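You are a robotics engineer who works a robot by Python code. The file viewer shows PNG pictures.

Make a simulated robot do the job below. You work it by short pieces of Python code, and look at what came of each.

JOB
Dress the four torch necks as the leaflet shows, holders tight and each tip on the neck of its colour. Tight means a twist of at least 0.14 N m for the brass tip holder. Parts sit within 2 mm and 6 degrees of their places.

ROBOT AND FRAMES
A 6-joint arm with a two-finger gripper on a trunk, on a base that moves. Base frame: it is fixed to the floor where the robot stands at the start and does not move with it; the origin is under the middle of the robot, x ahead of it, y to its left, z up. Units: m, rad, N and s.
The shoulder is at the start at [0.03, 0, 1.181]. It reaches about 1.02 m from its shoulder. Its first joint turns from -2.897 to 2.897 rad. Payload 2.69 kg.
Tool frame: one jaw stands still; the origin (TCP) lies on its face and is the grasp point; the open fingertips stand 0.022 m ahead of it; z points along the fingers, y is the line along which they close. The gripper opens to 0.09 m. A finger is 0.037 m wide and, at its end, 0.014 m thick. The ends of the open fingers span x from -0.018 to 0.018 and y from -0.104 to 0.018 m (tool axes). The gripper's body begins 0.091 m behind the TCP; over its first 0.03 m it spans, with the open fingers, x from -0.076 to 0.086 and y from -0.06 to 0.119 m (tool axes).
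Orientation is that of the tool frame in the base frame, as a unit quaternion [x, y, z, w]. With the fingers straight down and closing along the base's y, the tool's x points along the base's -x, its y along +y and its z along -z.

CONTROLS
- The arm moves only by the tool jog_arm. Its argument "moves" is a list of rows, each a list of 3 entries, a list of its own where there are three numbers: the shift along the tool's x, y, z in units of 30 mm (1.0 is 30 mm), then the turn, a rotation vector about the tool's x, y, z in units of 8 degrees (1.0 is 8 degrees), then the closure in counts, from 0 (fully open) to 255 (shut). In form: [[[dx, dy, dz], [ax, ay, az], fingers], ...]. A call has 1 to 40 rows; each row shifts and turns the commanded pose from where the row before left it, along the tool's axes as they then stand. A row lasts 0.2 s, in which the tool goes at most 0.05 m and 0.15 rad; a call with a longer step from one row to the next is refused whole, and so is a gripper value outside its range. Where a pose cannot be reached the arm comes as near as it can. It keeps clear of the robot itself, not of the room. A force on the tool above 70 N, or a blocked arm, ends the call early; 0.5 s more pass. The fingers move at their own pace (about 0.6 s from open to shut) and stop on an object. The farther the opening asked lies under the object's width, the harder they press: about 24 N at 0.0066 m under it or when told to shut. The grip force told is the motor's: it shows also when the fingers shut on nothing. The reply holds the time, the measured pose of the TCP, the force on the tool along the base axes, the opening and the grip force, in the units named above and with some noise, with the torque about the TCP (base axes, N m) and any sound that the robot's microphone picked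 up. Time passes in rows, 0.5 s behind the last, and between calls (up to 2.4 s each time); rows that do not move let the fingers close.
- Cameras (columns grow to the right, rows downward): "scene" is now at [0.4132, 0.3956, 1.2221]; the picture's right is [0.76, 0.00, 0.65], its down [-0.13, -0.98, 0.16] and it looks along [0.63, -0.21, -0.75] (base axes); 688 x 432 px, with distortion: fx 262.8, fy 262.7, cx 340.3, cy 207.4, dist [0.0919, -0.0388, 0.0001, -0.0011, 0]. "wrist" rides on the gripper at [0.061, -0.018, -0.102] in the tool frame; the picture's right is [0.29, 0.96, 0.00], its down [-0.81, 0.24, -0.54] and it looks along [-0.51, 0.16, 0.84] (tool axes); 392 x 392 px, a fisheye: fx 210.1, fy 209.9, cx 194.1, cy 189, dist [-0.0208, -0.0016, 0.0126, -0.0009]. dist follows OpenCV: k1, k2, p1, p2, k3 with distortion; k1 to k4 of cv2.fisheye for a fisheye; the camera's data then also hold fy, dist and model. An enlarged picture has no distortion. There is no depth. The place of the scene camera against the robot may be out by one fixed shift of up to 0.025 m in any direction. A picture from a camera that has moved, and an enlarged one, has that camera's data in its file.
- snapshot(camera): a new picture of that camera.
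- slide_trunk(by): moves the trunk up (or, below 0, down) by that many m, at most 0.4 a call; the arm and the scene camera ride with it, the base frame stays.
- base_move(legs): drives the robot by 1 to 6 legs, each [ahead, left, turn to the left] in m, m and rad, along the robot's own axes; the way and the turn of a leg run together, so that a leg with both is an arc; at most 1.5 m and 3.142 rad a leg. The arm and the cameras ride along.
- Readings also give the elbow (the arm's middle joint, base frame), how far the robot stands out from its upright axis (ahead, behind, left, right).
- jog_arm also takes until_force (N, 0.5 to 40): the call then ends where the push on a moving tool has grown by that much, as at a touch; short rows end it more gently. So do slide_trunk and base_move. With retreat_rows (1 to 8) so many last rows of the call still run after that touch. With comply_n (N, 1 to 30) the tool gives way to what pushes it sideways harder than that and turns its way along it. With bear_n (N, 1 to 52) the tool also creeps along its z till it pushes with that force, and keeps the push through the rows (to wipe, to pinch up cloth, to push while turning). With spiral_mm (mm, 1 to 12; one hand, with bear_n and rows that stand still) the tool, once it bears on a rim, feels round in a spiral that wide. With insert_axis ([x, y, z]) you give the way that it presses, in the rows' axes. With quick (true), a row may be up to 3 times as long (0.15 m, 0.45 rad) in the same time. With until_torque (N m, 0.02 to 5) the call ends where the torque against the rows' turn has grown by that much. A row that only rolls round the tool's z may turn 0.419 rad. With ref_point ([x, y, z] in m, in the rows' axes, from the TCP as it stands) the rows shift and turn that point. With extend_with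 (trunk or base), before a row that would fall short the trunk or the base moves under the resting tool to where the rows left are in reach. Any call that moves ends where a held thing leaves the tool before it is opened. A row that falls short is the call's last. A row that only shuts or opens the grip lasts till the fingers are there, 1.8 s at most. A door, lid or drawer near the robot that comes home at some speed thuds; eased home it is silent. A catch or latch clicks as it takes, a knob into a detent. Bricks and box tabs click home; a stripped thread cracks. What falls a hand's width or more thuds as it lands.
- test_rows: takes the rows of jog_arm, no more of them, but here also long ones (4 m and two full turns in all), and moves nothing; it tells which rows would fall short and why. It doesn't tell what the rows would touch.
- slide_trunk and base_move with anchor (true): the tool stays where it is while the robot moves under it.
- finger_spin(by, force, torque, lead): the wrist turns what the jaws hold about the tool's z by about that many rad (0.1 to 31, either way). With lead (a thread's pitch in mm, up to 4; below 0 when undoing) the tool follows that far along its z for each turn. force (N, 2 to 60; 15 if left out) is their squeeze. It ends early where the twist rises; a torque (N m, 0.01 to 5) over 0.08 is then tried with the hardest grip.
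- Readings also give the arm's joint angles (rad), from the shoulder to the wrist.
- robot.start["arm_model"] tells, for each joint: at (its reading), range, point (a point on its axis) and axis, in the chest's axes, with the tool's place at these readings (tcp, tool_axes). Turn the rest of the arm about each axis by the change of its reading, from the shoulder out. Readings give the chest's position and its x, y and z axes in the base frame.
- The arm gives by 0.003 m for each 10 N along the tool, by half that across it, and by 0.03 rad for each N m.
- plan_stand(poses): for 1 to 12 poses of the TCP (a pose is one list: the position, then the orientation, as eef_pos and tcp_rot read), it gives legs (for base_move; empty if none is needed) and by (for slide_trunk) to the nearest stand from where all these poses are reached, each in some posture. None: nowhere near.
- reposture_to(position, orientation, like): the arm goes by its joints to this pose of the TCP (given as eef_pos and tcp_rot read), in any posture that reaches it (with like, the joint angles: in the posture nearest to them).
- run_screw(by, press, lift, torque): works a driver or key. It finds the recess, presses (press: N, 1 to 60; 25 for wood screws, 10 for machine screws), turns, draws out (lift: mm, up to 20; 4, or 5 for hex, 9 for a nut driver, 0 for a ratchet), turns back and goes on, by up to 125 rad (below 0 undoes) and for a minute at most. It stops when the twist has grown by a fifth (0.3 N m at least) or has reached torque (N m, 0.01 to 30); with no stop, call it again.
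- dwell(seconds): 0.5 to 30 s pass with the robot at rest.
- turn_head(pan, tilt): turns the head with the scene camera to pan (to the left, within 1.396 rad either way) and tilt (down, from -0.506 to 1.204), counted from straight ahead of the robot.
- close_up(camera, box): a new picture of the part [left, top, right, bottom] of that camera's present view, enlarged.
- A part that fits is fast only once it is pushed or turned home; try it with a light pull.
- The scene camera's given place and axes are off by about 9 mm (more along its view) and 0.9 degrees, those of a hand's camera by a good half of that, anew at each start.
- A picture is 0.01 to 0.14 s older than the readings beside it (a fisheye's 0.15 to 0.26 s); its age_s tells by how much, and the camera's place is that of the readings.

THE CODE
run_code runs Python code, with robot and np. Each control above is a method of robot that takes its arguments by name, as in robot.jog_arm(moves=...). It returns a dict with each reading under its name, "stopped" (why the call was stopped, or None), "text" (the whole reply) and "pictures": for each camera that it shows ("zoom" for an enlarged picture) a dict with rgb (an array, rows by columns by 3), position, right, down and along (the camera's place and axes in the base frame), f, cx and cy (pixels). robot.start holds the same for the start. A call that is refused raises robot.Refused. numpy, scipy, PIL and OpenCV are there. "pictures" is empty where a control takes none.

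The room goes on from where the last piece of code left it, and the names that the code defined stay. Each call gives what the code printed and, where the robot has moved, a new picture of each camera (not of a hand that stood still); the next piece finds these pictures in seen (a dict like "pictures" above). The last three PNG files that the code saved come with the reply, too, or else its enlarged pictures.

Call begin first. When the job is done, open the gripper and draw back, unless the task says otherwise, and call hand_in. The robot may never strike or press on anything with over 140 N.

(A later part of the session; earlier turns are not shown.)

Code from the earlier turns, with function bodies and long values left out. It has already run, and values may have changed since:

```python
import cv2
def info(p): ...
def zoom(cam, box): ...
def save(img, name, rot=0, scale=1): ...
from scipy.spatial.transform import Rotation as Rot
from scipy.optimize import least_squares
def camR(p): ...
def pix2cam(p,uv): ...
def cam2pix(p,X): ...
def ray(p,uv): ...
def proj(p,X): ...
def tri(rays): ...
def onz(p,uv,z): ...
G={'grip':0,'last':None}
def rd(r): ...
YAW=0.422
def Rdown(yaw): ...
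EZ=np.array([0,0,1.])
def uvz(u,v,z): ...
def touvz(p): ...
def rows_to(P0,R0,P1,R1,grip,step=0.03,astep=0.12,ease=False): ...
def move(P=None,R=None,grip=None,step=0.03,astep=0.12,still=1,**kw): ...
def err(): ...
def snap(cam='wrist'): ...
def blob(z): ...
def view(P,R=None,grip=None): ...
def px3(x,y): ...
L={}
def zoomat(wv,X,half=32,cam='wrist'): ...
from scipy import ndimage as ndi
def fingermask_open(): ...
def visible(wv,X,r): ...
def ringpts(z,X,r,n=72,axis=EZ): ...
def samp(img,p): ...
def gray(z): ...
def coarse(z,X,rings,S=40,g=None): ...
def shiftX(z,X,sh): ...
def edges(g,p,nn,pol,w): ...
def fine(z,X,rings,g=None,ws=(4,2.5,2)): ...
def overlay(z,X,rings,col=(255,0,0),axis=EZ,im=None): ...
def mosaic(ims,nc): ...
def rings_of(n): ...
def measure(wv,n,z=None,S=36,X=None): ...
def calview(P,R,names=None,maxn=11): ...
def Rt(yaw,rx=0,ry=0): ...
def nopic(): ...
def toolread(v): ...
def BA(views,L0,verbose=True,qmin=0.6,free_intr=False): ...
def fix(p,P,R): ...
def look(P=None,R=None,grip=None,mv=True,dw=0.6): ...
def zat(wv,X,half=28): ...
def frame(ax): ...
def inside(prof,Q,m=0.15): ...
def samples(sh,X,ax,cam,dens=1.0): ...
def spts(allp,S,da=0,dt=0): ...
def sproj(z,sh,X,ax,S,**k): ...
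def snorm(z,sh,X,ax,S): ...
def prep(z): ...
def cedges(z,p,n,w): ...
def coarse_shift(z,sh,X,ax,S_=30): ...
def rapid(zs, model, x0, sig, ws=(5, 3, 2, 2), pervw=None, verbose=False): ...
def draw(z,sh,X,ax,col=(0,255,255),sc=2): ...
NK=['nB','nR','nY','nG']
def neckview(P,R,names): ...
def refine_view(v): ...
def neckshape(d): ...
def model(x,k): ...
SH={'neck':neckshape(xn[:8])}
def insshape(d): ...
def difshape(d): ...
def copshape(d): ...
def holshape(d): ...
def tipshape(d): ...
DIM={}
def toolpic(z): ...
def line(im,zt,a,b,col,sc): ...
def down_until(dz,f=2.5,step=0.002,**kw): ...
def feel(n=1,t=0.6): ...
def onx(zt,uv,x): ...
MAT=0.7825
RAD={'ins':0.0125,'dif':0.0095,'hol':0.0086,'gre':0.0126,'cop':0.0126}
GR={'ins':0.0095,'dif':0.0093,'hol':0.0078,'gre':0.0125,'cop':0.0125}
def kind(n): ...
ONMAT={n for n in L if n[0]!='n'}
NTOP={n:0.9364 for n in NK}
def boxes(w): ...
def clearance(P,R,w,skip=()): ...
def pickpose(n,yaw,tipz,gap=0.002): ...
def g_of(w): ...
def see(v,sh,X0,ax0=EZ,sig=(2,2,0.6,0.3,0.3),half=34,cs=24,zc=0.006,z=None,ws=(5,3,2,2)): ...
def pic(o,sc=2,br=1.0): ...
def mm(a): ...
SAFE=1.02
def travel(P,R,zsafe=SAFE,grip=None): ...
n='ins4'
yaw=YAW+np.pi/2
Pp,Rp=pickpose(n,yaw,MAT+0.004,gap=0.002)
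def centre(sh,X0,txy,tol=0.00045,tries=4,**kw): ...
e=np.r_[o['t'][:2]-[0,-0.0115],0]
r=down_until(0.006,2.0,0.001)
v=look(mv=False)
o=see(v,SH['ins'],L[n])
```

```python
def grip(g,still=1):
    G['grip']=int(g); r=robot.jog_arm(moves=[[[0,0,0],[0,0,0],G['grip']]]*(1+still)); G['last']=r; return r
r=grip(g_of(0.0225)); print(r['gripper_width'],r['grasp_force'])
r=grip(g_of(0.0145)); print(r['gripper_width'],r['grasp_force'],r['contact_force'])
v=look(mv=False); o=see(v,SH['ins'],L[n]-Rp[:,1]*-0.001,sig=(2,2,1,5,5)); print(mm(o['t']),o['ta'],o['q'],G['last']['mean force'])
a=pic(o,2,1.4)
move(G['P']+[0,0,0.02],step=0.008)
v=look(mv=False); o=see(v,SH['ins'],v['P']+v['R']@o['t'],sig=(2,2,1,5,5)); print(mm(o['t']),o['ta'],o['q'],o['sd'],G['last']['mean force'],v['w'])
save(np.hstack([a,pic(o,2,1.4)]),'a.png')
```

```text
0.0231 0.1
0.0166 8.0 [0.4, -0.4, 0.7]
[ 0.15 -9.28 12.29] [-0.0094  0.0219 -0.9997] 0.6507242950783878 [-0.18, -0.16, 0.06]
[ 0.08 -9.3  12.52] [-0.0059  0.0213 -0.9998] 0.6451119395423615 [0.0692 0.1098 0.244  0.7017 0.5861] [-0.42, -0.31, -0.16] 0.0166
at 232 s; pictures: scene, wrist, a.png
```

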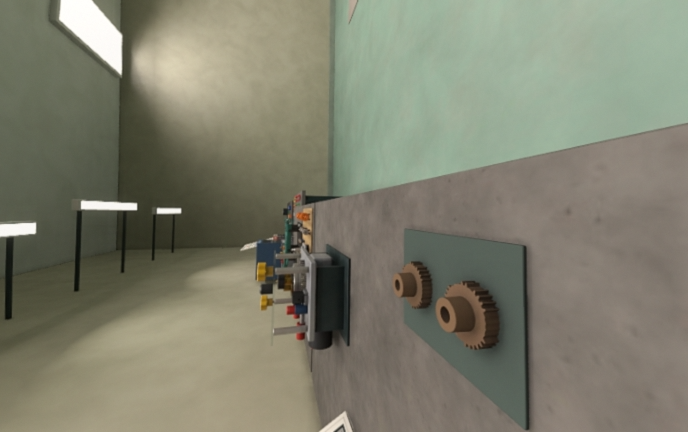

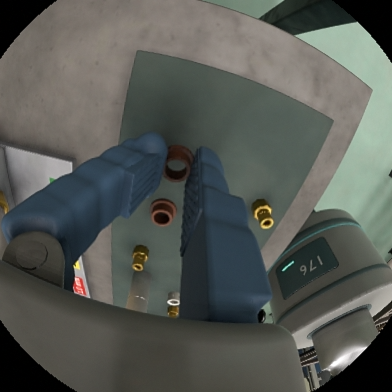

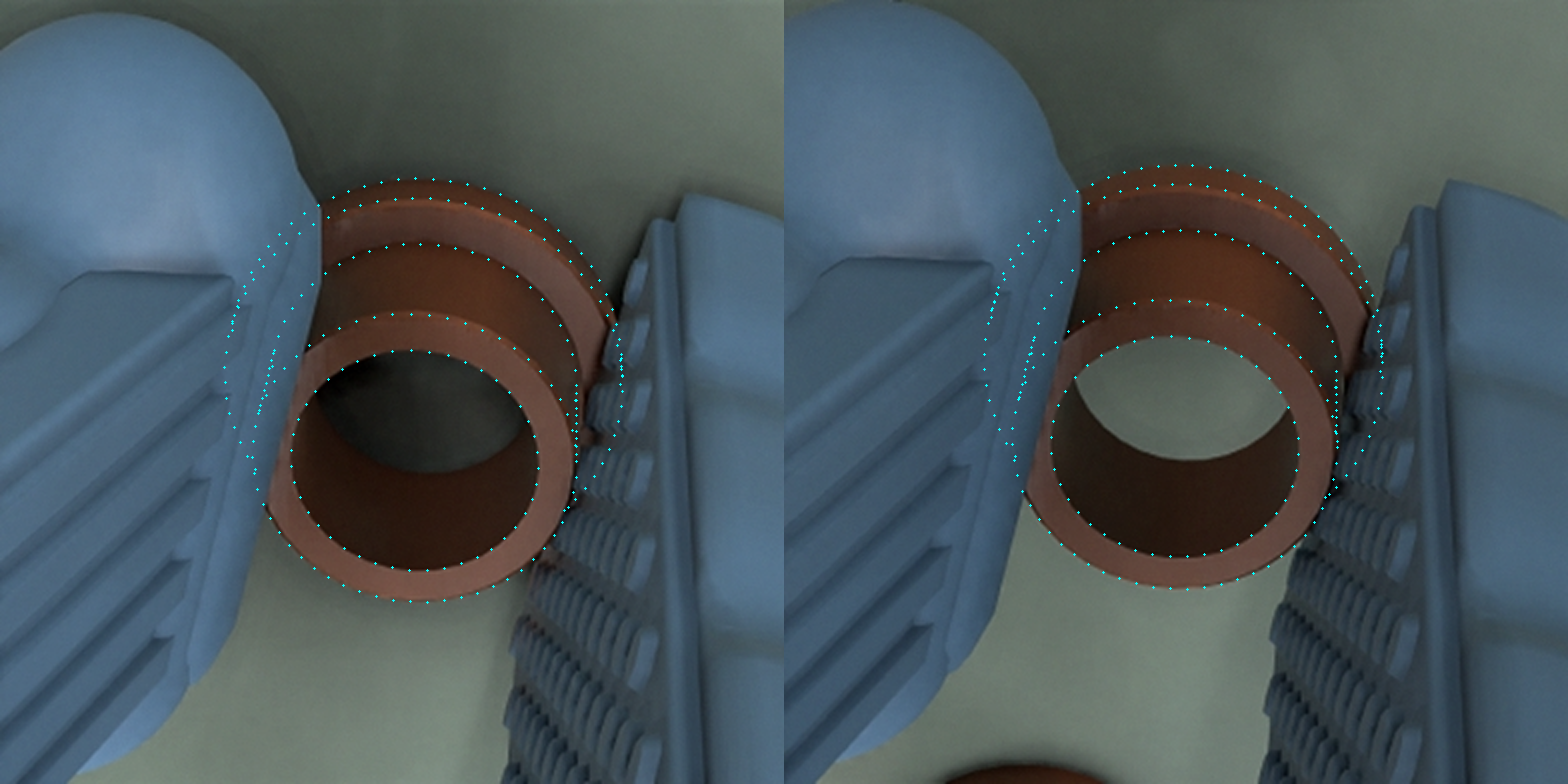

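```python
def inside(prof,Q,m=0.15,bore=None):
    r=np.hypot(Q[...,0],Q[...,1]); zz=Q[...,2]; res=np.zeros(r.shape,bool)
    for (r1,z1),(r2,z2) in zip(prof[:-1],prof[1:]):
        if z1-z2<1e-6: continue
        res|=(zz<z1-(m if z1==prof[0][1] else 0))&(zz>=z2)&(r<r1+(r2-r1)*(z1-zz)/(z1-z2)-m)
    if bore: res&=(r>bore+0.02)
    return res
def samples(sh,X,ax,cam,dens=1.0):
    F=frame(ax); c=F.T@(cam-X)*1000; prof=sh['prof']; S=[]
    allp=list(prof)+list(sh.get('extra',[]))
    for i in list(sh['rings'])+list(range(len(prof),len(allp))):
        n=int(max(16,allp[i][0]*8*dens))
        for a in np.linspace(0,2*np.pi,n,endpoint=False): S.append((i,i,0,a,0))
    for i,j in sh['sides']:
        (r1,z1),(r2,z2)=prof[i],prof[j]; k=(r2-r1)/(z1-z2)
        rho=np.hypot(c[0],c[1]); cs=(r1-k*(c[2]-z1))/rho
        if abs(cs)>=0.98: continue
        for sg in(1,-1):
            a=np.arctan2(c[1],c[0])+sg*np.arccos(cs)
            for t in np.linspace(0.1,0.9,int(max(3,(z1-z2)*0.9*dens))): S.append((i,j,t,a,1))
    S=np.array(S); Q=spts(allp,S)
    d=c-Q; d/=np.linalg.norm(d,axis=1)[:,None]; T=np.arange(0.5,90,0.5)
    vis=~inside(prof,Q[:,None]+d[:,None]*T[None,:,None],bore=sh.get('bore')).any(1)
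    return S[vis]
def silh(z,sh,X,ax,grow=2):
    m=np.zeros(z['rgb'].shape[:2],np.uint8); pr=sh['prof']
    for (r1,z1),(r2,z2) in zip(pr[:-1],pr[1:]):
        pts=np.vstack([ringpts(z,X+ax*zz*1e-3,r*1e-3,40,ax)[0] for r,zz in((r1,z1),(r2,z2))])
        cv2.fillConvexPoly(m,cv2.convexHull(np.round(pts).astype(np.int32)),1)
    return ndi.binary_dilation(m,iterations=grow)
def cedges(z,p,n,w):
    sm=prep(z); t=np.arange(-w-1,w+1.01,0.5); q=p[:,None]+n[:,None]*t[None,:,None]
    pr=np.stack([samp(s,q) for s in sm],-1); d=np.linalg.norm(pr[:,2:]-pr[:,:-2],axis=-1); t=t[1:-1]
    k0=(d*np.exp(-0.5*(t/(1.2*w))**2)).argmax(1); k=np.clip(k0,1,len(t)-2); i=np.arange(len(p))
    a,b,c=d[i,k-1],d[i,k],d[i,k+1]; den=a-2*b+c; off=np.clip(0.5*(a-c)/np.where(den>-1e-9,-1e-9,den),-1,1)
    H,W=sm[0].shape; ok=(p[:,0]>2)&(p[:,0]<W-3)&(p[:,1]>2)&(p[:,1]<H-3)&(k0==k)
    fm=(z['_fm']|z.get('_occ',False))*1.; ok&=samp(fm,p+n*t[k][:,None])<0.3; ok&=samp(fm,p)<0.3
    return t[k]+off*0.5,np.clip((b-1.5)/5,0,1)*ok
def coarse_shift(z,sh,X,ax,S_=30):
    sm=prep(z); S=samples(sh,X,ax,z['position']); p,n=snorm(z,sh,X,ax,S)
    keep=1.0-ndi.binary_dilation(z['_fm']|z.get('_occ',False),iterations=1)
    gs=[[g*keep for g in np.gradient(ndi.gaussian_filter(s,1.0))] for s in sm]
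    shf=np.stack(np.meshgrid(np.arange(-S_,S_+1,1.5),np.arange(-S_,S_+1,1.5)),-1).reshape(-1,2); q=p[None]+shf[:,None]
    v=np.sqrt(sum((samp(gx,q)*n[:,0]+samp(gy,q)*n[:,1])**2 for gy,gx in gs))
    sc=np.minimum(v,6).mean(1); k=sc.argmax(); return shf[k],sc[k]
def pic(o,sc=2,br=1.0,im=None,col=(0,255,255)):
    z=o['z']
    if im is None: im=cv2.resize(np.clip(z['rgb']*float(br),0,255).astype(np.uint8),None,fx=sc,fy=sc,interpolation=cv2.INTER_CUBIC)
    prep(z); P_=sproj(z,o['sh'],o['X'],o['ax'],samples(o['sh'],o['X'],o['ax'],z['position'],0.7)); oc=samp((z['_fm']|z.get('_occ',False))*1.,P_)
    for q,c in zip(P_,oc):
        if c<0.5: cv2.circle(im,(int(round((q[0]+.5)*sc-.5)),int(round((q[1]+.5)*sc-.5))),1,col,-1)
    return im
def insshape(d):
    r0,ri,h1,r1,h2,rb,rt=d
    return dict(prof=[(rt,0),(r0,-0.3),(r0,-h1),(r1,-h1-0.001),(r1,-h2)],rings=[0,2,3,4],sides=[(1,2),(3,4)],extra=[(ri,0),(rb,-h2)],bore=min(ri,rb))
# refit insulator sizes from the close pictures
zz_=o['z']; X0_=o['X']; ax_=o['ax']
def m(x,k): return insshape(x[:7]),X0_+x[7:10]*1e-3,ax_+np.r_[x[10:12],0]*0.01
x,sd,q=rapid([zz_],m,np.r_[9.5,7.3,10.3,12.4,13.5,7.3,9.4,np.zeros(5)],np.r_[.1,.2,.5,.1,.2,.2,.2,1,1,0.3,1,1]); print(x.round(2),sd.round(2),q)
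ONMAT.discard(n); HELD=dict(t=o['t'].copy(),ta=o['ta'].copy(),sh=insshape(x[:7]),h=x[4]*1e-3); SH['ins']=HELD['sh']; DIM['ins']=x[:7]
def placepose(N,zb,yaw,level=True):
    # tool pose that puts the held part's bottom centre at (N.xy, zb) with its axis upright
    R=Rdown(yaw)
    if level:
        a=R@HELD['ta']; ax=np.cross(a,EZ); R=Rot.from_rotvec(ax).as_matrix()@R
    b=HELD['t']-HELD['ta']*HELD['h']
    return np.array([N[0],N[1],zb])-R@b,R
def both(nk,shn=None,Xn=None,half=40,zc=0.012,hs=(0.5,0.5,0.3,1.5,1.5),cs=12):
    v=look(mv=False); Xh=v['P']+v['R']@HELD['t']; ah=v['R']@HELD['ta']
    z=zat(v,Xh-ah*(HELD['h']+zc),half)
    oh=see(v,HELD['sh'],Xh,ah,sig=hs,z=z,cs=0,ws=(4,3,2,2))
    z2=dict(z); z2['_occ']=silh(z,HELD['sh'],oh['X'],oh['ax'],3)
    on=see(v,shn or SH['neck'],L[nk] if Xn is None else Xn,sig=(1.5,1.5,0.5,0.15,0.15),z=z2,cs=cs)
    b=oh['X']-oh['ax']*HELD['h']; e=on['X']-b
    return v,oh,on,e
nk='nG'
P,R=placepose(L[nk],L[nk][2]+0.004,yaw)
travel(P,R,zsafe=1.0); print(err())
v,oh,on,e=both(nk); print(mm(oh['t']),oh['ta'],oh['q'],'neck',mm(on['X']-L[nk]),on['q'],on['sd'],'e',mm(e))
save(pic(on,im=pic(oh,2,1.3),col=(255,255,0)),'a.png')
```

```text
[ 9.67  7.26 10.37 12.38 13.55  7.4   9.42  0.02 -0.03  0.13  0.23  0.12] [0.06 0.03 0.17 0.06 0.16 0.18 0.05 0.08 0.13 0.28 0.59 0.66] 0.7424029185556728
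(array([-0.6, -0.3,  0.1]), array([ 0.0035,  0.0042, -0.0045]))
[ 0.07 -9.28 12.44] [-0.0078  0.0188 -0.9998] 0.6260028042054891 neck [-0.39 -0.25  0.19] 0.7481129044086685 [0.0882 0.1108 0.3859 0.1411 0.1407] e [ 0.91  0.14 -4.09]
at 239 s; pictures: scene, wrist, a.png
```

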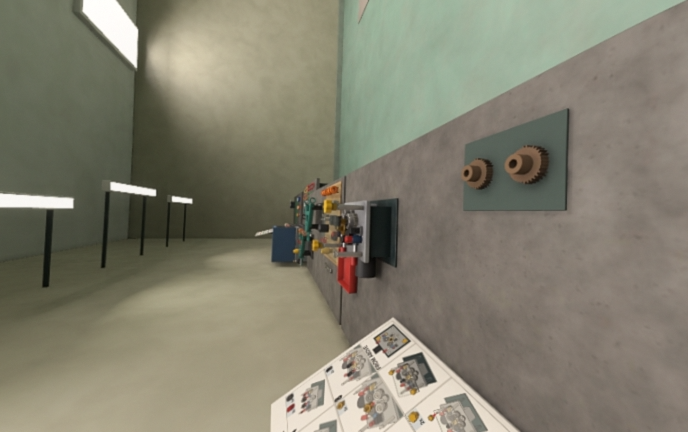

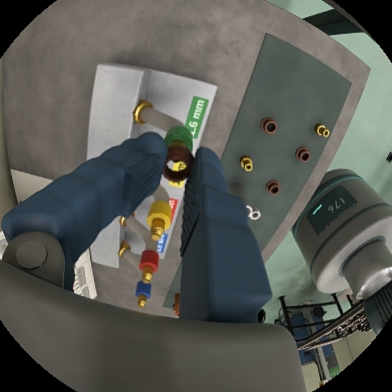

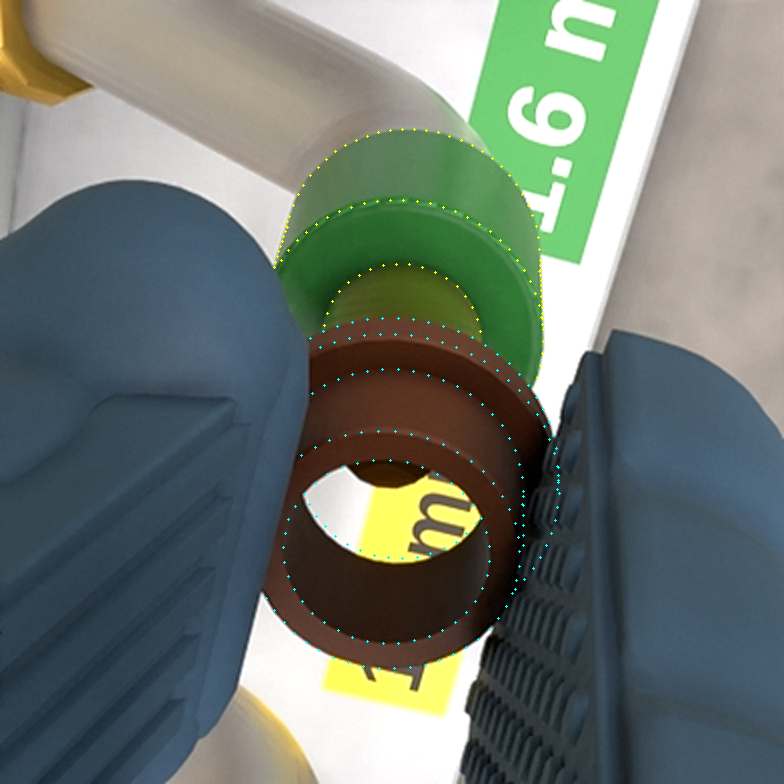

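```python
def align(nk,zb,tol=0.00035,tries=5,**kw):
    for i in range(tries):
        v,oh,on,e=both(nk,**kw); hb=(oh['X']-oh['ax']*HELD['h'])[2]-(on['X'][2]-(L[nk][2] if kw.get('Xn') is None else kw['Xn'][2]))
        print('  align e',mm(e[:2]),'bottom z',mm(hb),'q',round(oh['q'],2),round(on['q'],2),'tilt',(oh['ax'][:2]*100).round(1),'F',G['last']['mean force'])
        dz=zb-hb
        if (np.hypot(*e[:2])<tol and abs(dz)<0.0012) or i==tries-1: break
        assert np.hypot(*e[:2])<0.004
        move(G['P']+np.r_[e[:2]*(0.9 if i<2 else 0.7),dz if abs(dz)>0.0008 else 0],step=0.004)
    return v,oh,on,e,hb
v,oh,on,e,hb=align(nk,0.9284+0.002)
z0=G['P'][2]; ze=v['eef'][2]
r=down_until(0.02,3.0,0.0015); print(r['stopped'],r['eef_pos'],r['contact_force'],'bottom z',mm(hb-(ze-r['eef_pos'][2])))
v,oh,on,e=both(nk); print(mm(oh['t']),oh['ta'],oh['q'],'e',mm(e),G['last']['mean force'])
save(pic(on,im=pic(oh,2,1.3),col=(255,255,0)),'a.png')
```

```text
align e [0.97 0.12] bottom z 940.49 q 0.67 0.76 tilt [0.9 0.2] F [-0.09, 0.26, -0.11]
  align e [0.09 0.91] bottom z 930.46 q 0.7 0.68 tilt [-0.8  0.9] F [-0.09, 0.3, -0.2]
  align e [-0.1   0.18] bottom z 930.65 q 0.72 0.72 tilt [-0.1  0.7] F [-0.14, 0.31, 0.08]
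stopped in row 14: the force on the tool changed by as much as was asked; the commanded pose now lies on the row's line, as far along as the tool got [0.826, 0.0512, 0.9411] [-0.6, 1.0, 1.6] bottom z 913.95
[-0.05 -9.25 12.53] [-0.0248  0.0123 -0.9996] 0.6728001182571621 e [-0.34  0.25 21.66] [-0.9, 0.67, 1.21]
at 246 s; pictures: scene, wrist, a.png
```

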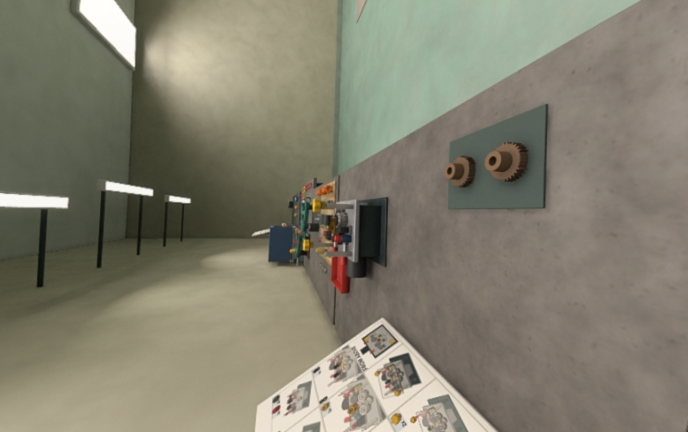

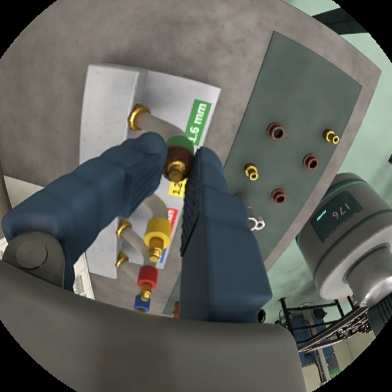

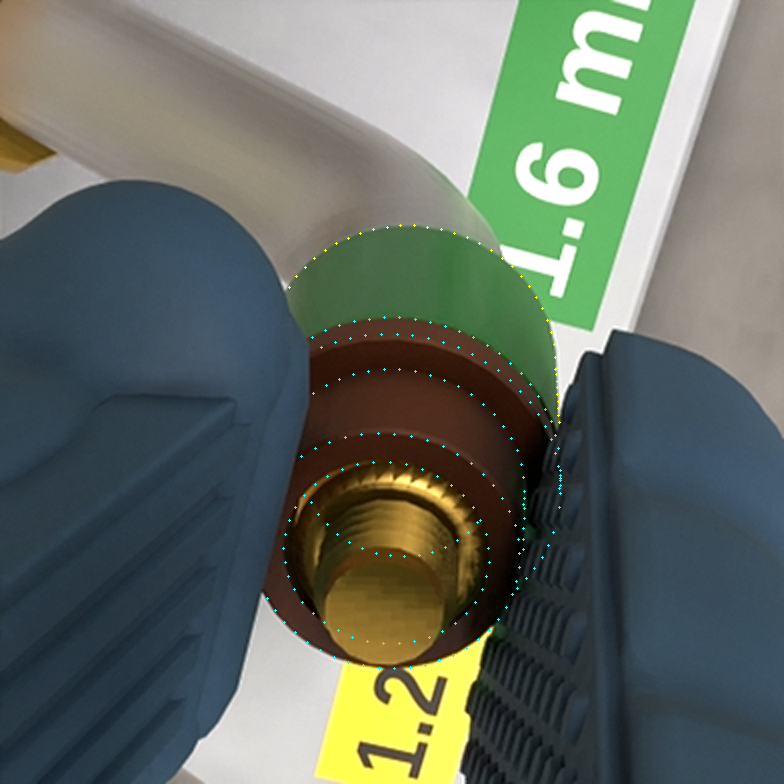

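```python
r=down_until(0.005,6.0,0.001); print(r['text'].split('\n')[-1],r['eef_pos'],r['contact_force'],[k for k in r if 'sound' in k or 'hear' in k])
p,f,t=feel(); print(p,f)
def release(w,back=0.0015,up=0.035):
    r=grip(g_of(w)); move(G['P']+G['R'][:,1]*back+[0,0,0.0005],step=0.003); r=move(G['P']+[0,0,up],step=0.008); return r
move(G['P']+[0,0,0.001])
r=release(0.028); print(r['contact_force'],r['gripper_width'])
def stackcheck(nk,sh,ztop,half=36,zc=0.008):
    v=look(mv=False); X=np.r_[L[nk][:2],ztop]; z=zat(v,X-[0,0,zc],half)
    o=see(v,sh,X,sig=(1,1,1.5,3,3),z=z,cs=10)
    z2=dict(z); z2['_occ']=silh(z,sh,o['X'],o['ax'],3)
    on=see(v,SH['neck'],L[nk],sig=(1.5,1.5,0.5,0.15,0.15),z=z2,cs=10)
    print('  part top - neck top',mm(o['X']-on['X']),'tilt%',(o['ax'][:2]*100).round(1),'q',round(o['q'],2),round(on['q'],2))
    return pic(on,im=pic(o,2,1.3),col=(255,255,0))
move(G['P']-G['R'][:,0]*-0.03,grip=100)
save(stackcheck(nk,SH['ins'],0.928),'a.png')
```

```text
stopped in row 5: the force on the tool changed by as much as was asked; the commanded pose now lies on the row's line, as far along as the tool got [0.8259, 0.0511, 0.9411] [-0.7, -0.1, 1.6] []
[0.8259 0.051  0.9411] [0.1  0.41 0.85]
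[-0.4, -0.7, 0.5] 0.028
  part top - neck top [ 0.34 -0.14 -8.24] tilt% [-0.4 -1. ] q 0.69 0.97
at 253 s; pictures: scene, wrist, a.png
```

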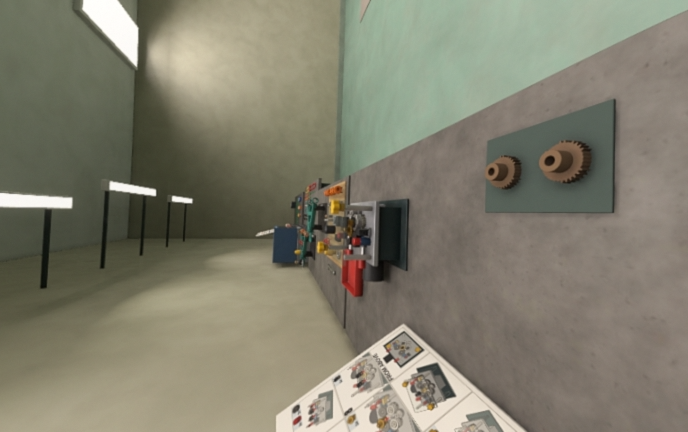

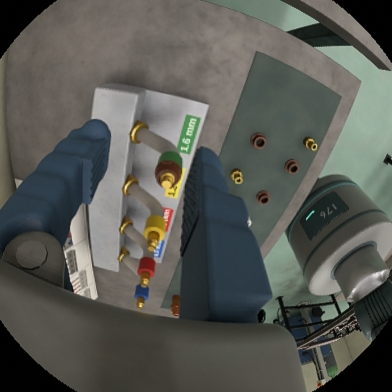

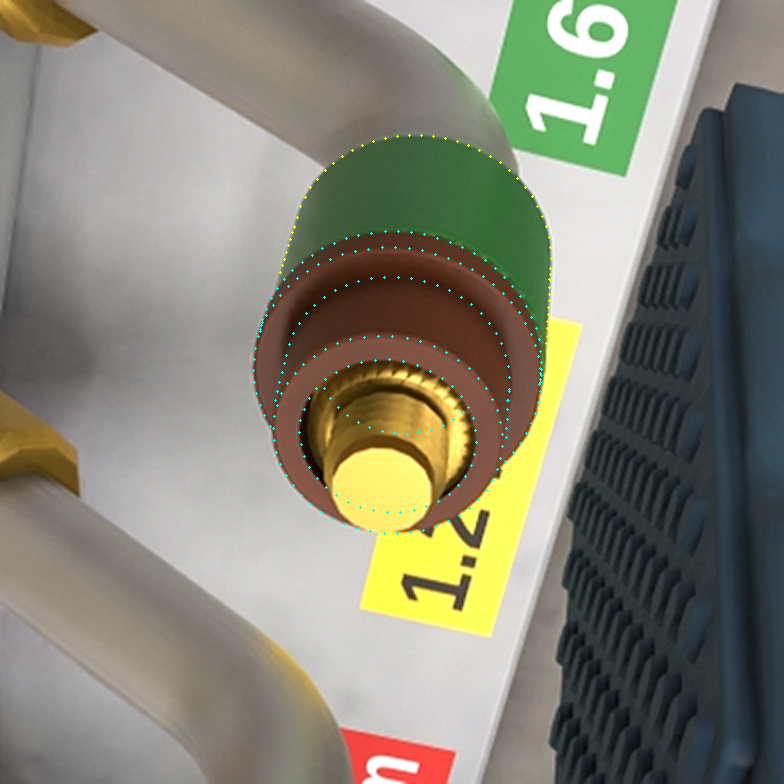

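```python
Y90=YAW+np.pi/2
def pick_ins(n,yaw):
    Pp,Rp=pickpose(n,yaw,MAT+0.004,gap=0.002); print('clear',clearance(Pp,Rp,0.029,[n]))
    travel(Pp+[0,0,0.03],Rp,grip=g_of(0.029),zsafe=1.0)
    v=look(mv=False); o=see(v,SH['ins'],L[n]); print('  above',mm(o['t']),round(o['q'],2),mm(o['X']-L[n])); assert np.linalg.norm(o['X']-L[n])<0.003
    e=np.r_[o['t'][:2]-[0,-0.0117],0]
    move(G['P']+G['R']@e+[0,0,-0.026],step=0.01)
    v,o=centre(SH['ins'],L[n],np.array([0,-0.0107]),tol=0.0005)
    r=down_until(0.007,2.0,0.001); print('  touch',bool(r['stopped']),mm(r['eef_pos'][2]-0.022-MAT))
    grip(g_of(0.0225)); r=grip(g_of(0.0145)); print('  grip',r['gripper_width'],r['grasp_force'])
    move(G['P']+[0,0,0.02],step=0.008)
    v=look(mv=False); o=see(v,SH['ins'],v['P']+v['R']@np.array([0.0,-0.0093,0.0125]),sig=(2,2,1,5,5)); print('  held',mm(o['t']),o['ta'],round(o['q'],2),v['w'])
    ONMAT.discard(n); HELD.update(t=o['t'].copy(),ta=o['ta'].copy(),sh=SH['ins'],h=0.01355)
    return pic(o,1,1.4)
def place_ins(nk):
    P,R=placepose(L[nk],L[nk][2]+0.004,Y90); travel(P,R,zsafe=1.0)
    v,oh,on,e,hb=align(nk,0.9284+0.002); ze=v['eef'][2]
    r=down_until(0.021,4.0,0.0015); zb=hb-(ze-r['eef_pos'][2]); print('  down',bool(r['stopped']),r['contact_force'],'bottom z',mm(zb))
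    v,oh,on,e=both(nk); print('  e',mm(e))
    if e[2]<0.0205: return pic(on,im=pic(oh,2,1.3),col=(255,255,0)),False
    r=release(0.028); move(G['P']+G['R'][:,0]*0.03,grip=100)
    return stackcheck(nk,SH['ins'],0.928),True
a=pick_ins('ins2',Y90); save(a,'a.png')
```

```text
clear (np.float64(0.035109529023767475), 'ins3')
  above [ -1.   -13.32  41.39] 0.67 [-0.21 -0.78  0.41]
  centre [  0.69 -11.97  15.63] q 0.56
  centre [  0.07 -10.85  15.58] q 0.55
  touch True 5.0
  grip 0.0171 8.7
  held [ 0.14 -9.34 12.24] [-0.0003  0.0236 -0.9997] 0.7 0.0171
at 267 s; pictures: scene, wrist, a.png
```

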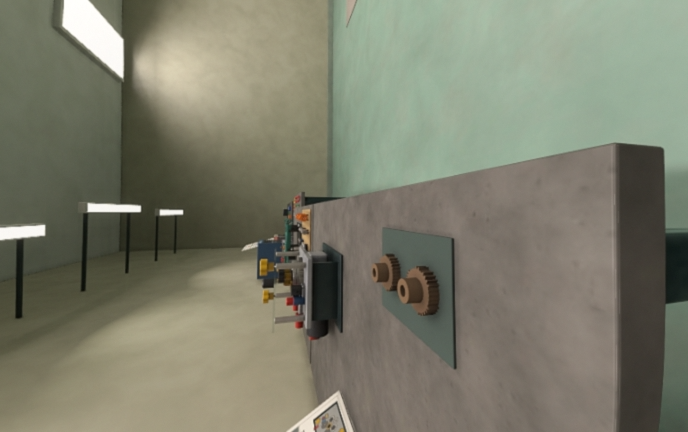

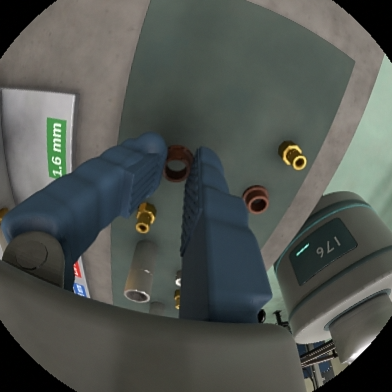

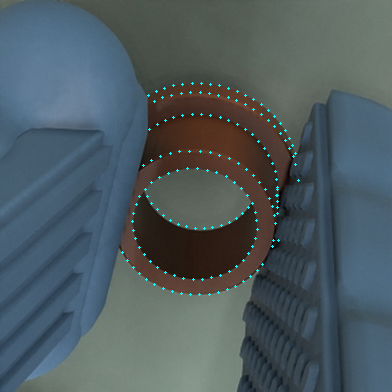

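```python
a,ok=place_ins('nY'); a=cv2.resize(a,None,fx=0.5,fy=0.5,interpolation=cv2.INTER_AREA)
if ok: a=np.hstack([a,pick_ins('ins3',Y90)])
save(a,'a.png')
```

```text
align e [1.5 0.1] bottom z 939.99 q 0.64 0.73 tilt [0.4 0.1] F [0.02, -0.5, -0.25]
  align e [ 0.31 -0.87] bottom z 929.46 q 0.6 0.8 tilt [0.3 0.6] F [-0.17, -0.29, 0.1]
  align e [-0.65  0.11] bottom z 930.55 q 0.64 0.78 tilt [-0.1  0.7] F [0.5, -0.02, 0.02]
  align e [-0.15  0.56] bottom z 930.74 q 0.62 0.78 tilt [-0.5  0.7] F [0.2, -0.09, 0.16]
  align e [-0.28  0.37] bottom z 931.38 q 0.66 0.79 tilt [0.1 0.6] F [-0.21, 0.12, 0.42]
  down True [0.1, 0.1, 1.3] bottom z 914.88
  e [ 0.13 -0.14 21.81]
  part top - neck top [ 0.05  0.02 -7.85] tilt% [-0.3 -0.5] q 0.71 0.99
clear (np.float64(0.02319012005921538), 'holD')
  above [  0.42 -13.35  42.39] 0.65 [0.9  0.93 0.22]
  centre [  0.31 -11.42  15.18] q 0.56
  centre [ -0.18 -10.72  15.23] q 0.59
  touch True 4.6
  grip 0.0172 9.2
  held [-0.27 -9.29 12.18] [-0.0052  0.0412 -0.9991] 0.68 0.0172
at 301 s; pictures: scene, wrist, a.png
```

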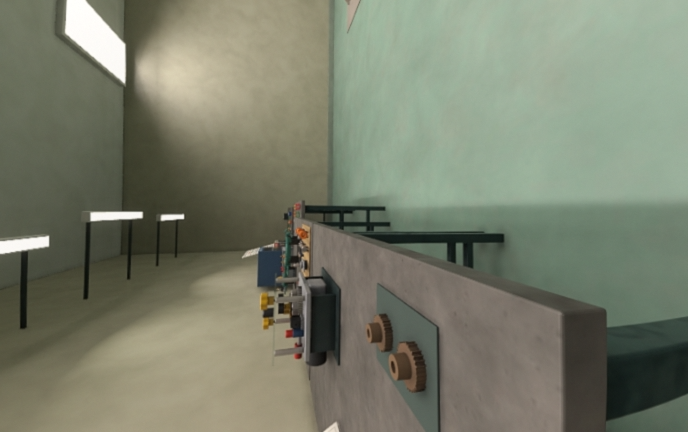

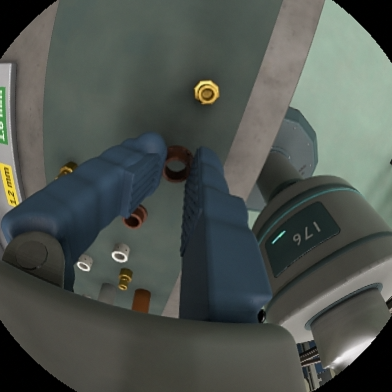

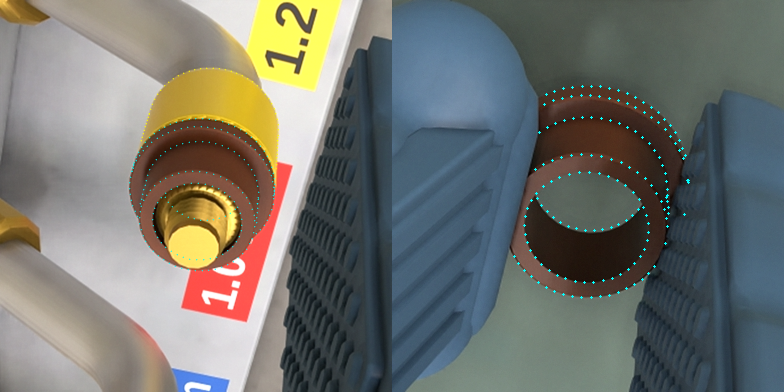

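```python
a,ok=place_ins('nR'); a=cv2.resize(a,None,fx=0.5,fy=0.5,interpolation=cv2.INTER_AREA)
if ok: a=np.hstack([a,pick_ins('ins1',YAW)])
save(a,'a.png')
```

```text
align e [ 0.56 -0.77] bottom z 939.44 q 0.6 0.76 tilt [ 0.2 -0.2] F [-0.1, 0.27, -0.04]
  align e [ 0.56 -0.19] bottom z 930.03 q 0.62 0.67 tilt [-0.6  0.5] F [0.14, 0.03, 0.16]
  align e [ 0.57 -0.17] bottom z 930.0 q 0.63 0.69 tilt [-0.5  0.5] F [0.21, -0.17, 0.13]
  align e [-0.25  0.4 ] bottom z 931.6 q 0.65 0.74 tilt [-0.4  0.8] F [0.03, 0.16, -0.16]
  align e [-0.24 -0.15] bottom z 928.86 q 0.68 0.66 tilt [-0.7  1. ] F [-0.12, -0.15, -0.08]
  down True [-0.9, -1.0, 2.9] bottom z 914.76
  e [-0.17 -0.11 22.24]
  part top - neck top [ 0.29 -0.01 -8.22] tilt% [-0.8 -0.9] q 0.65 0.99
clear (np.float64(0.018545073969388086), 'dif4')
  above [  0.26 -12.35  41.52] 0.71 [-0.49 -0.78  1.01]
  centre [ -0.89 -11.6   16.16] q 0.67
  centre [ -0.05 -10.55  16.14] q 0.7
  touch True 4.0
  grip 0.0172 8.5
  held [ 0.22 -9.37 12.39] [ 0.0005  0.0156 -0.9999] 0.76 0.0167
at 338 s; pictures: scene, wrist, a.png
```

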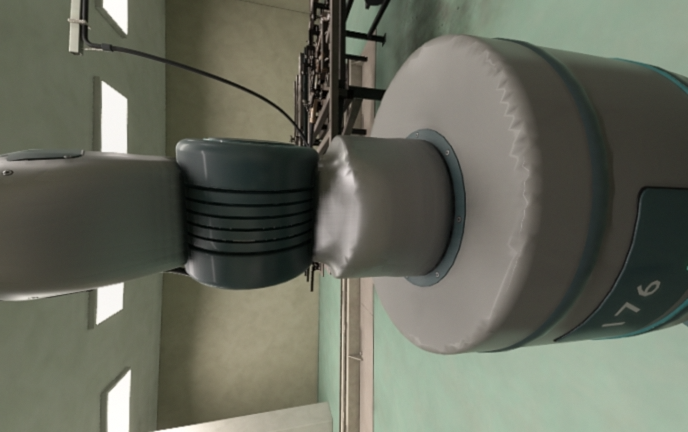

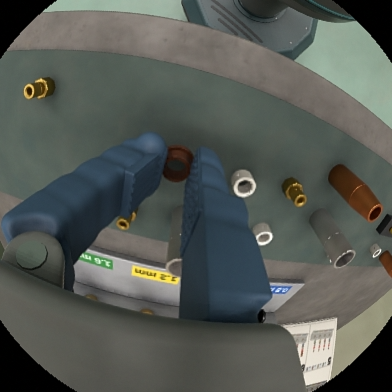

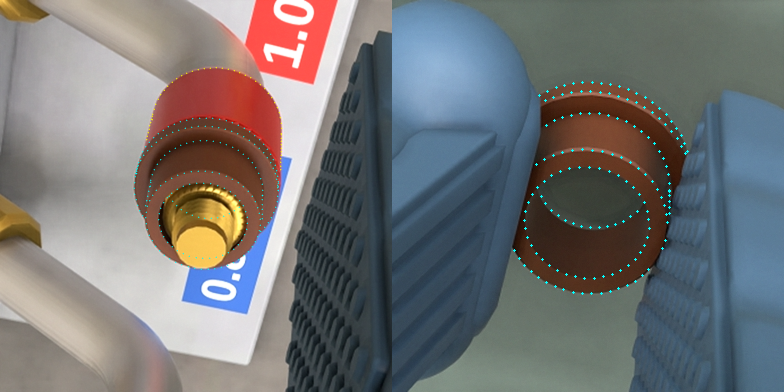

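```python
a,ok=place_ins('nB'); a=cv2.resize(a,None,fx=0.5,fy=0.5,interpolation=cv2.INTER_AREA); save(a,'a.png')
if ok:
    n='holD'; Pp,Rp=pickpose(n,Y90,MAT+0.001,gap=0.004)
    travel(Pp+[0,0,0.035],Rp,grip=g_of(0.03),zsafe=1.0)
    v=look(mv=False); o=see(v,SH['hol'],L[n],half=28,zc=0.013); print(mm(o['t']),o['q'],mm(o['X']-L[n]))
    save(pic(o,2,1.2),'b.png')
```

```text
align e [ 0.74 -0.15] bottom z 940.11 q 0.68 0.8 tilt [-0.5  0.5] F [0.01, -0.1, -0.21]
  align e [-0.94 -0.17] bottom z 930.58 q 0.68 0.76 tilt [-1.2  1. ] F [0.02, 0.24, -0.29]
  align e [-0.15 -0.17] bottom z 930.57 q 0.67 0.83 tilt [-1.2  0.8] F [0.04, 0.23, -0.05]
  down True [-1.0, -1.3, 2.8] bottom z 914.57
  e [ 0.2  -0.28 22.57]
  part top - neck top [ 0.02 -0.57 -7.68] tilt% [ 0.3 -0.4] q 0.68 0.94
[  0.78 -12.86  34.14] 0.5406956010645498 [ 0.46  0.84 -0.3 ]
at 364 s; pictures: scene, wrist, a.png, b.png
```

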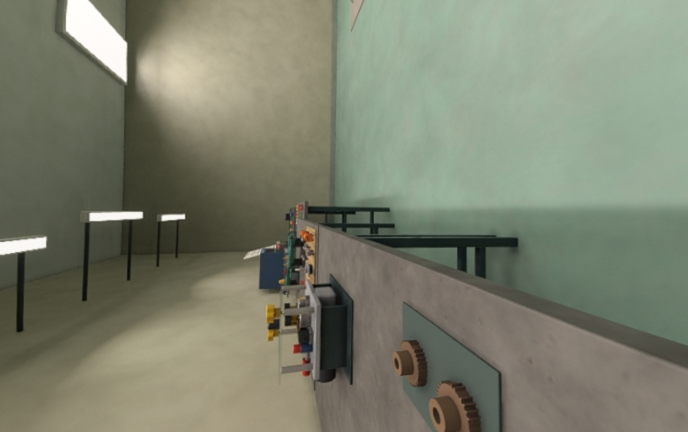

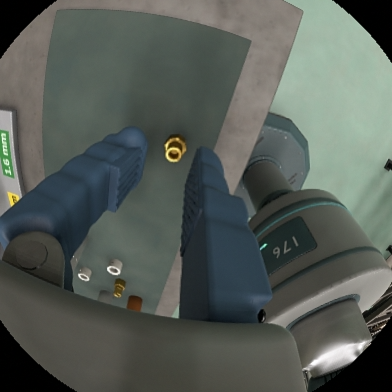

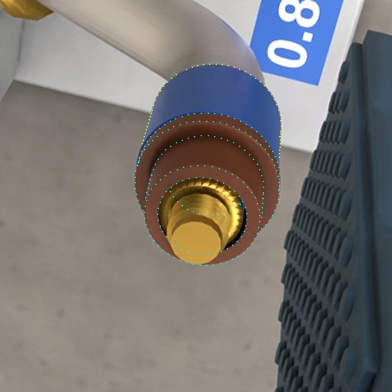

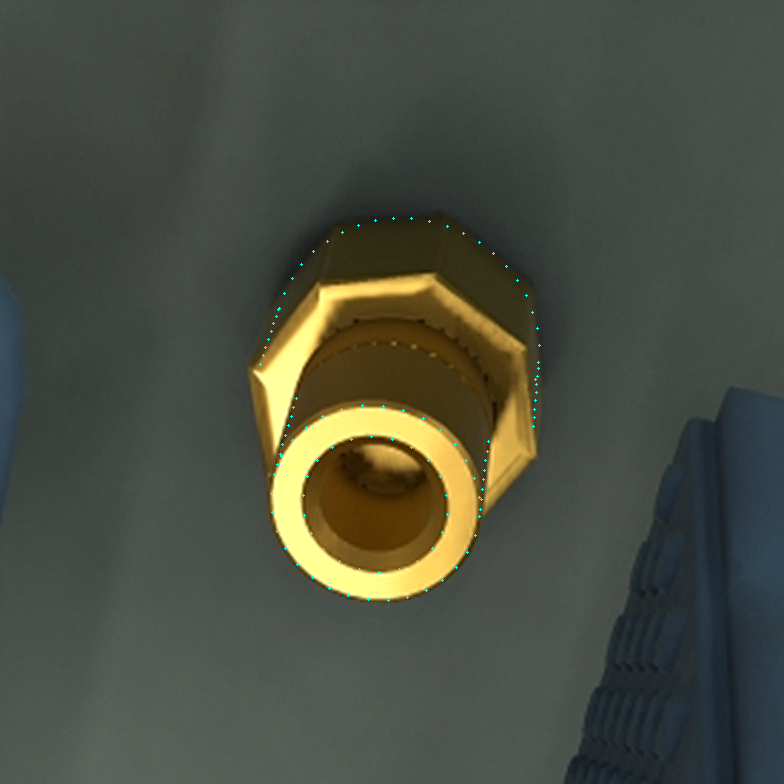

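```python
z=o['z']; pts=(np.array([(250,370),(321,286),(434,273),(526,347),(536,456)])+.5)/2-.5
def f(x):
    a=x[2]-np.arange(5)*np.pi/4*sg
    return (proj(z,o['X']+np.c_[x[0]*np.cos(a),x[0]*np.sin(a),np.full(5,x[1])]*1e-3)-pts).ravel()
best=None
for sg in (1,-1):
    for a0 in np.arange(0,6.28,0.8):
        s=least_squares(f,[9,-13,a0])
        if best is None or s.cost<best[0]: best=(s.cost,s.x,sg)
print(best, np.rad2deg(best[1][2]-Y90)%45)
for nm,uv,rr in [('groove line',(395,342),5.9),('shank foot',(395,318),5.9),('bottom',(392,215),8.4)]:
    oo,d=ray(z,(np.array(uv)+.5)/2-.5)
    zs_=np.arange(-30,0,0.1); Q=oo+d*((o['X'][2]+zs_*1e-3-oo[2])/d[2])[:,None]; rho=np.linalg.norm((Q-o['X'])[:,:2],axis=1)*1000
    k=np.where(np.diff(np.sign(rho-rr)))[0]; print(nm,zs_[k])
oo=z
for uv in [(378,551),(322,505),(437,505)]:
    oo,d=ray(z,(np.array(uv)+.5)/2-.5)
    print(uv,[(zz,round(float(np.linalg.norm((oo+d*(o['X'][2]+zz*1e-3-oo[2])/d[2]-o['X'])[:2])*1000),2)) for zz in(-0.6,-1,-1.5,-2)])
```

```text
(np.float64(2.784558786393519), array([ -8.94  , -14.3255,   3.5383]), 1) 43.55199764531601
groove line [-10.2]
shank foot [-14.4]
bottom [-26.6]
(378, 551) [(-0.6, 3.06), (-1, 3.23), (-1.5, 3.45), (-2, 3.67)]
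(322, 505) [(-0.6, 3.05), (-1, 3.12), (-1.5, 3.21), (-2, 3.32)]
(437, 505) [(-0.6, 3.43), (-1, 3.42), (-1.5, 3.42), (-2, 3.42)]
at 364 s; pictures: none, as the robot has not moved
```

```python
def holshape(ph,d=None):
    rt,ri,r0,h1,R8,h=DIM['hol8'] if d is None else d
    return dict(prof=[(rt,0),(r0,-0.25),(r0,-h1),(R8*0.924,-h1-0.001),(R8*0.924,-h)],rings=[0,2,3,4],sides=[(1,2)],extra=[(ri,0)],poly=(3,4),ph=ph)
def spts_sh(sh,S,da=0,dt=0):
    allp=list(sh['prof'])+list(sh.get('extra',[])); Q=spts(allp,S,da,dt)
    if 'poly' in sh:
        k=np.isin(S[:,0].astype(int),sh['poly']); a=S[k,3]+da*(1-S[k,4]); r=np.hypot(Q[k,0],Q[k,1])/np.cos((a+1e-9)%(np.pi/4)-np.pi/8)
        Q[k,0]=r*np.cos(a+sh['ph']); Q[k,1]=r*np.sin(a+sh['ph'])
    return Q
def samples(sh,X,ax,cam,dens=1.0):
    F=frame(ax); c=F.T@(cam-X)*1000; prof=sh['prof']; S=[]; poly=sh.get('poly',())
    allp=list(prof)+list(sh.get('extra',[]))
    for i in list(sh['rings'])+list(range(len(prof),len(allp))):
        if i in poly: aa=[(k+t)*np.pi/4 for k in range(8) for t in np.linspace(0.15,0.85,int(7*dens))]
        else: aa=np.linspace(0,2*np.pi,int(max(16,allp[i][0]*8*dens)),endpoint=False)
        for a in aa: S.append((i,i,0,a,0))
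    for i,j in sh['sides']:
        (r1,z1),(r2,z2)=prof[i],prof[j]; k=(r2-r1)/(z1-z2)
        rho=np.hypot(c[0],c[1]); cs=(r1-k*(c[2]-z1))/rho
        if abs(cs)>=0.98: continue
        for sg in(1,-1):
            a=np.arctan2(c[1],c[0])+sg*np.arccos(cs)
            for t in np.linspace(0.1,0.9,int(max(3,(z1-z2)*0.9*dens))): S.append((i,j,t,a,1))
    if poly:
        for k in range(8):
            for t in np.linspace(0.15,0.85,int(8*dens)): S.append((poly[0],poly[1],t,k*np.pi/4,1))
    S=np.array(S); Q=spts_sh(sh,S)
    d=c-Q; d/=np.linalg.norm(d,axis=1)[:,None]; T=np.arange(0.5,90,0.5)
    vis=~inside(prof,Q[:,None]+d[:,None]*T[None,:,None],bore=sh.get('bore')).any(1)
    return S[vis]
def sproj(z,sh,X,ax,S,**k): return proj(z,X+spts_sh(sh,S,**k)@frame(ax).T*1e-3)
def see(v,sh,X0,ax0=EZ,sig=(2,2,0.6,0.3,0.3),half=34,cs=24,zc=0.006,z=None,ws=(5,3,2,2)):
    z=zat(v,X0-ax0*zc,half) if z is None else z
    X1=X0; pol='poly' in sh
    if cs:
        s_,sc=coarse_shift(z,dict(sh,rings=[0],poly=()) if pol else sh,X0,ax0,cs); o,d=ray(z,proj(z,X0)[0]+s_); X1=o+d*(X0[2]-o[2])/d[2]
    def m(x,k): a=ax0+np.array([x[3],x[4],0])*0.01; return (dict(sh,ph=x[5]*0.1) if pol else sh),X1+x[:3]*1e-3,a/np.linalg.norm(a)
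    if pol:
        cand=[]
        for ph in np.arange(0,np.pi/4,np.pi/16):
            x,sd,q=rapid([z],m,np.r_[np.zeros(5),ph*10],np.r_[sig,2],ws=ws); cand.append((coarse_shift(z,*m(x,0),0)[1],x,sd,q))
        _,x,sd,q=max(cand,key=lambda c:c[0])
    else: x,sd,q=rapid([z],m,np.zeros(5),sig,ws=ws)
    sh2,X,ax=m(x,0)
    return dict(X=X,ax=ax,q=q,sd=sd,z=z,sh=sh2,t=v['R'].T@(X-v['P']),ta=v['R'].T@ax)
DIM['hol8']=[5.8,4.1,5.95,14.3,8.94,26.0]
o=see(v,holshape(0),L[n],z=z); print(o['q'],o['sh']['ph'])
def m(x,k): return holshape(x[9]*0.1,x[:6]),o['X']+x[6:9]*1e-3,EZ
x,sd,q=rapid([z],m,np.r_[DIM['hol8'],0,0,0,o['sh']['ph']*10],[.2,.2,.2,.5,.2,.3,1,1,0.2,1]); print(x.round(2),sd.round(2),q)
DIM['hol8']=x[:6]; SH['hol']=holshape(0)
o=see(v,SH['hol'],L[n],z=z); print(o['q'],mm(o['t'])); save(pic(o,2,1.3),'a.png')
```

```text
0.7814196134114568 0.40519503436831816
[ 5.74  4.09  6.02 14.2   8.95 26.1  -0.01  0.    0.01  4.13] [0.03 0.03 0.03 0.15 0.03 0.19 0.04 0.08 0.2  0.1 ] 0.8650225364014009
0.8496108022870312 [  0.86 -12.9   33.93]
at 364 s; pictures: a.png
```

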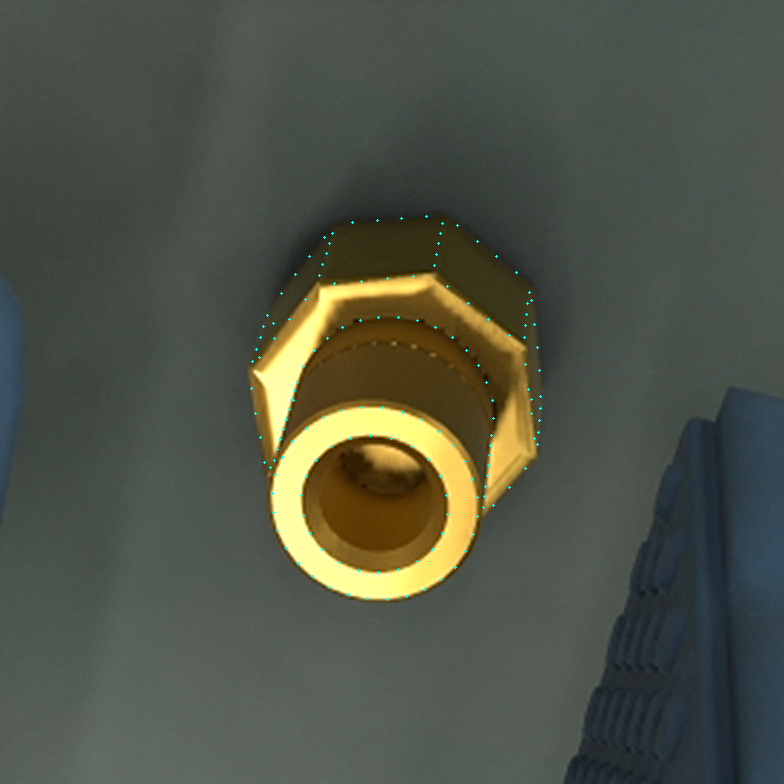

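```python
def centre(sh,X0,txyz,tol=0.00045,tolz=0.0007,tries=5,**kw):
    for i in range(tries):
        v=look(mv=False); o=see(v,sh,X0,**kw); k=len(txyz); e=np.zeros(3); e[:k]=o['t'][:k]-txyz
        print('  centre',mm(o['t']),'q',round(o['q'],2),'F',G['last']['mean force'])
        if (np.abs(e[:2]).max()<tol and abs(e[2])<tolz) or i==tries-1: break
        assert np.abs(e).max()<0.005
        if abs(e[2])<tolz*0.7: e[2]=0
        move(G['P']+G['R']@e*(0.9 if i<2 else 0.7),step=0.004)
    return v,o
def grab_hol(n,o):
    e=o['t']-[0,-0.0085,0.012]
    move(G['P']+G['R']@e,step=0.008,grip=g_of(0.022))
    v,o=centre(SH['hol'],L[n],np.array([0,-0.0069,0.0088]),half=28,zc=0.013)
    grip(g_of(0.0155)); r=grip(g_of(0.006)); print('  grip',r['gripper_width'],r['grasp_force'],r['contact_force'])
    move(G['P']+[0,0,0.02],step=0.008)
    v=look(mv=False); o=see(v,SH['hol'],v['P']+v['R']@np.array([o['t'][0],-0.0058,o['t'][2]]),sig=(1,1,0.7,4,4),half=28,zc=0.013,cs=10); print('  held',mm(o['t']),o['ta'],round(o['q'],2),o['sd'].round(2),v['w'])
    ONMAT.discard(n); HELD.update(t=o['t'].copy(),ta=o['ta'].copy(),sh=SH['hol'],h=0.026)
    return o
o=grab_hol(n,o); save(pic(o,2,1.3),'a.png')
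```

```text
centre [ 0.41 -8.6  11.31] q 0.77 F [-0.04, 0.17, 0.1]
  centre [-0.15 -6.92  9.1 ] q 0.79 F [-0.2, -0.14, 0.02]
  grip 0.0107 12.8 [-0.8, 0.0, 0.9]
  held [-0.8  -5.33  8.88] [ 0.007   0.0879 -0.9961] 0.74 [0.1  0.14 0.32 0.34 0.32 0.11] 0.0107
at 371 s; pictures: scene, wrist, a.png
```

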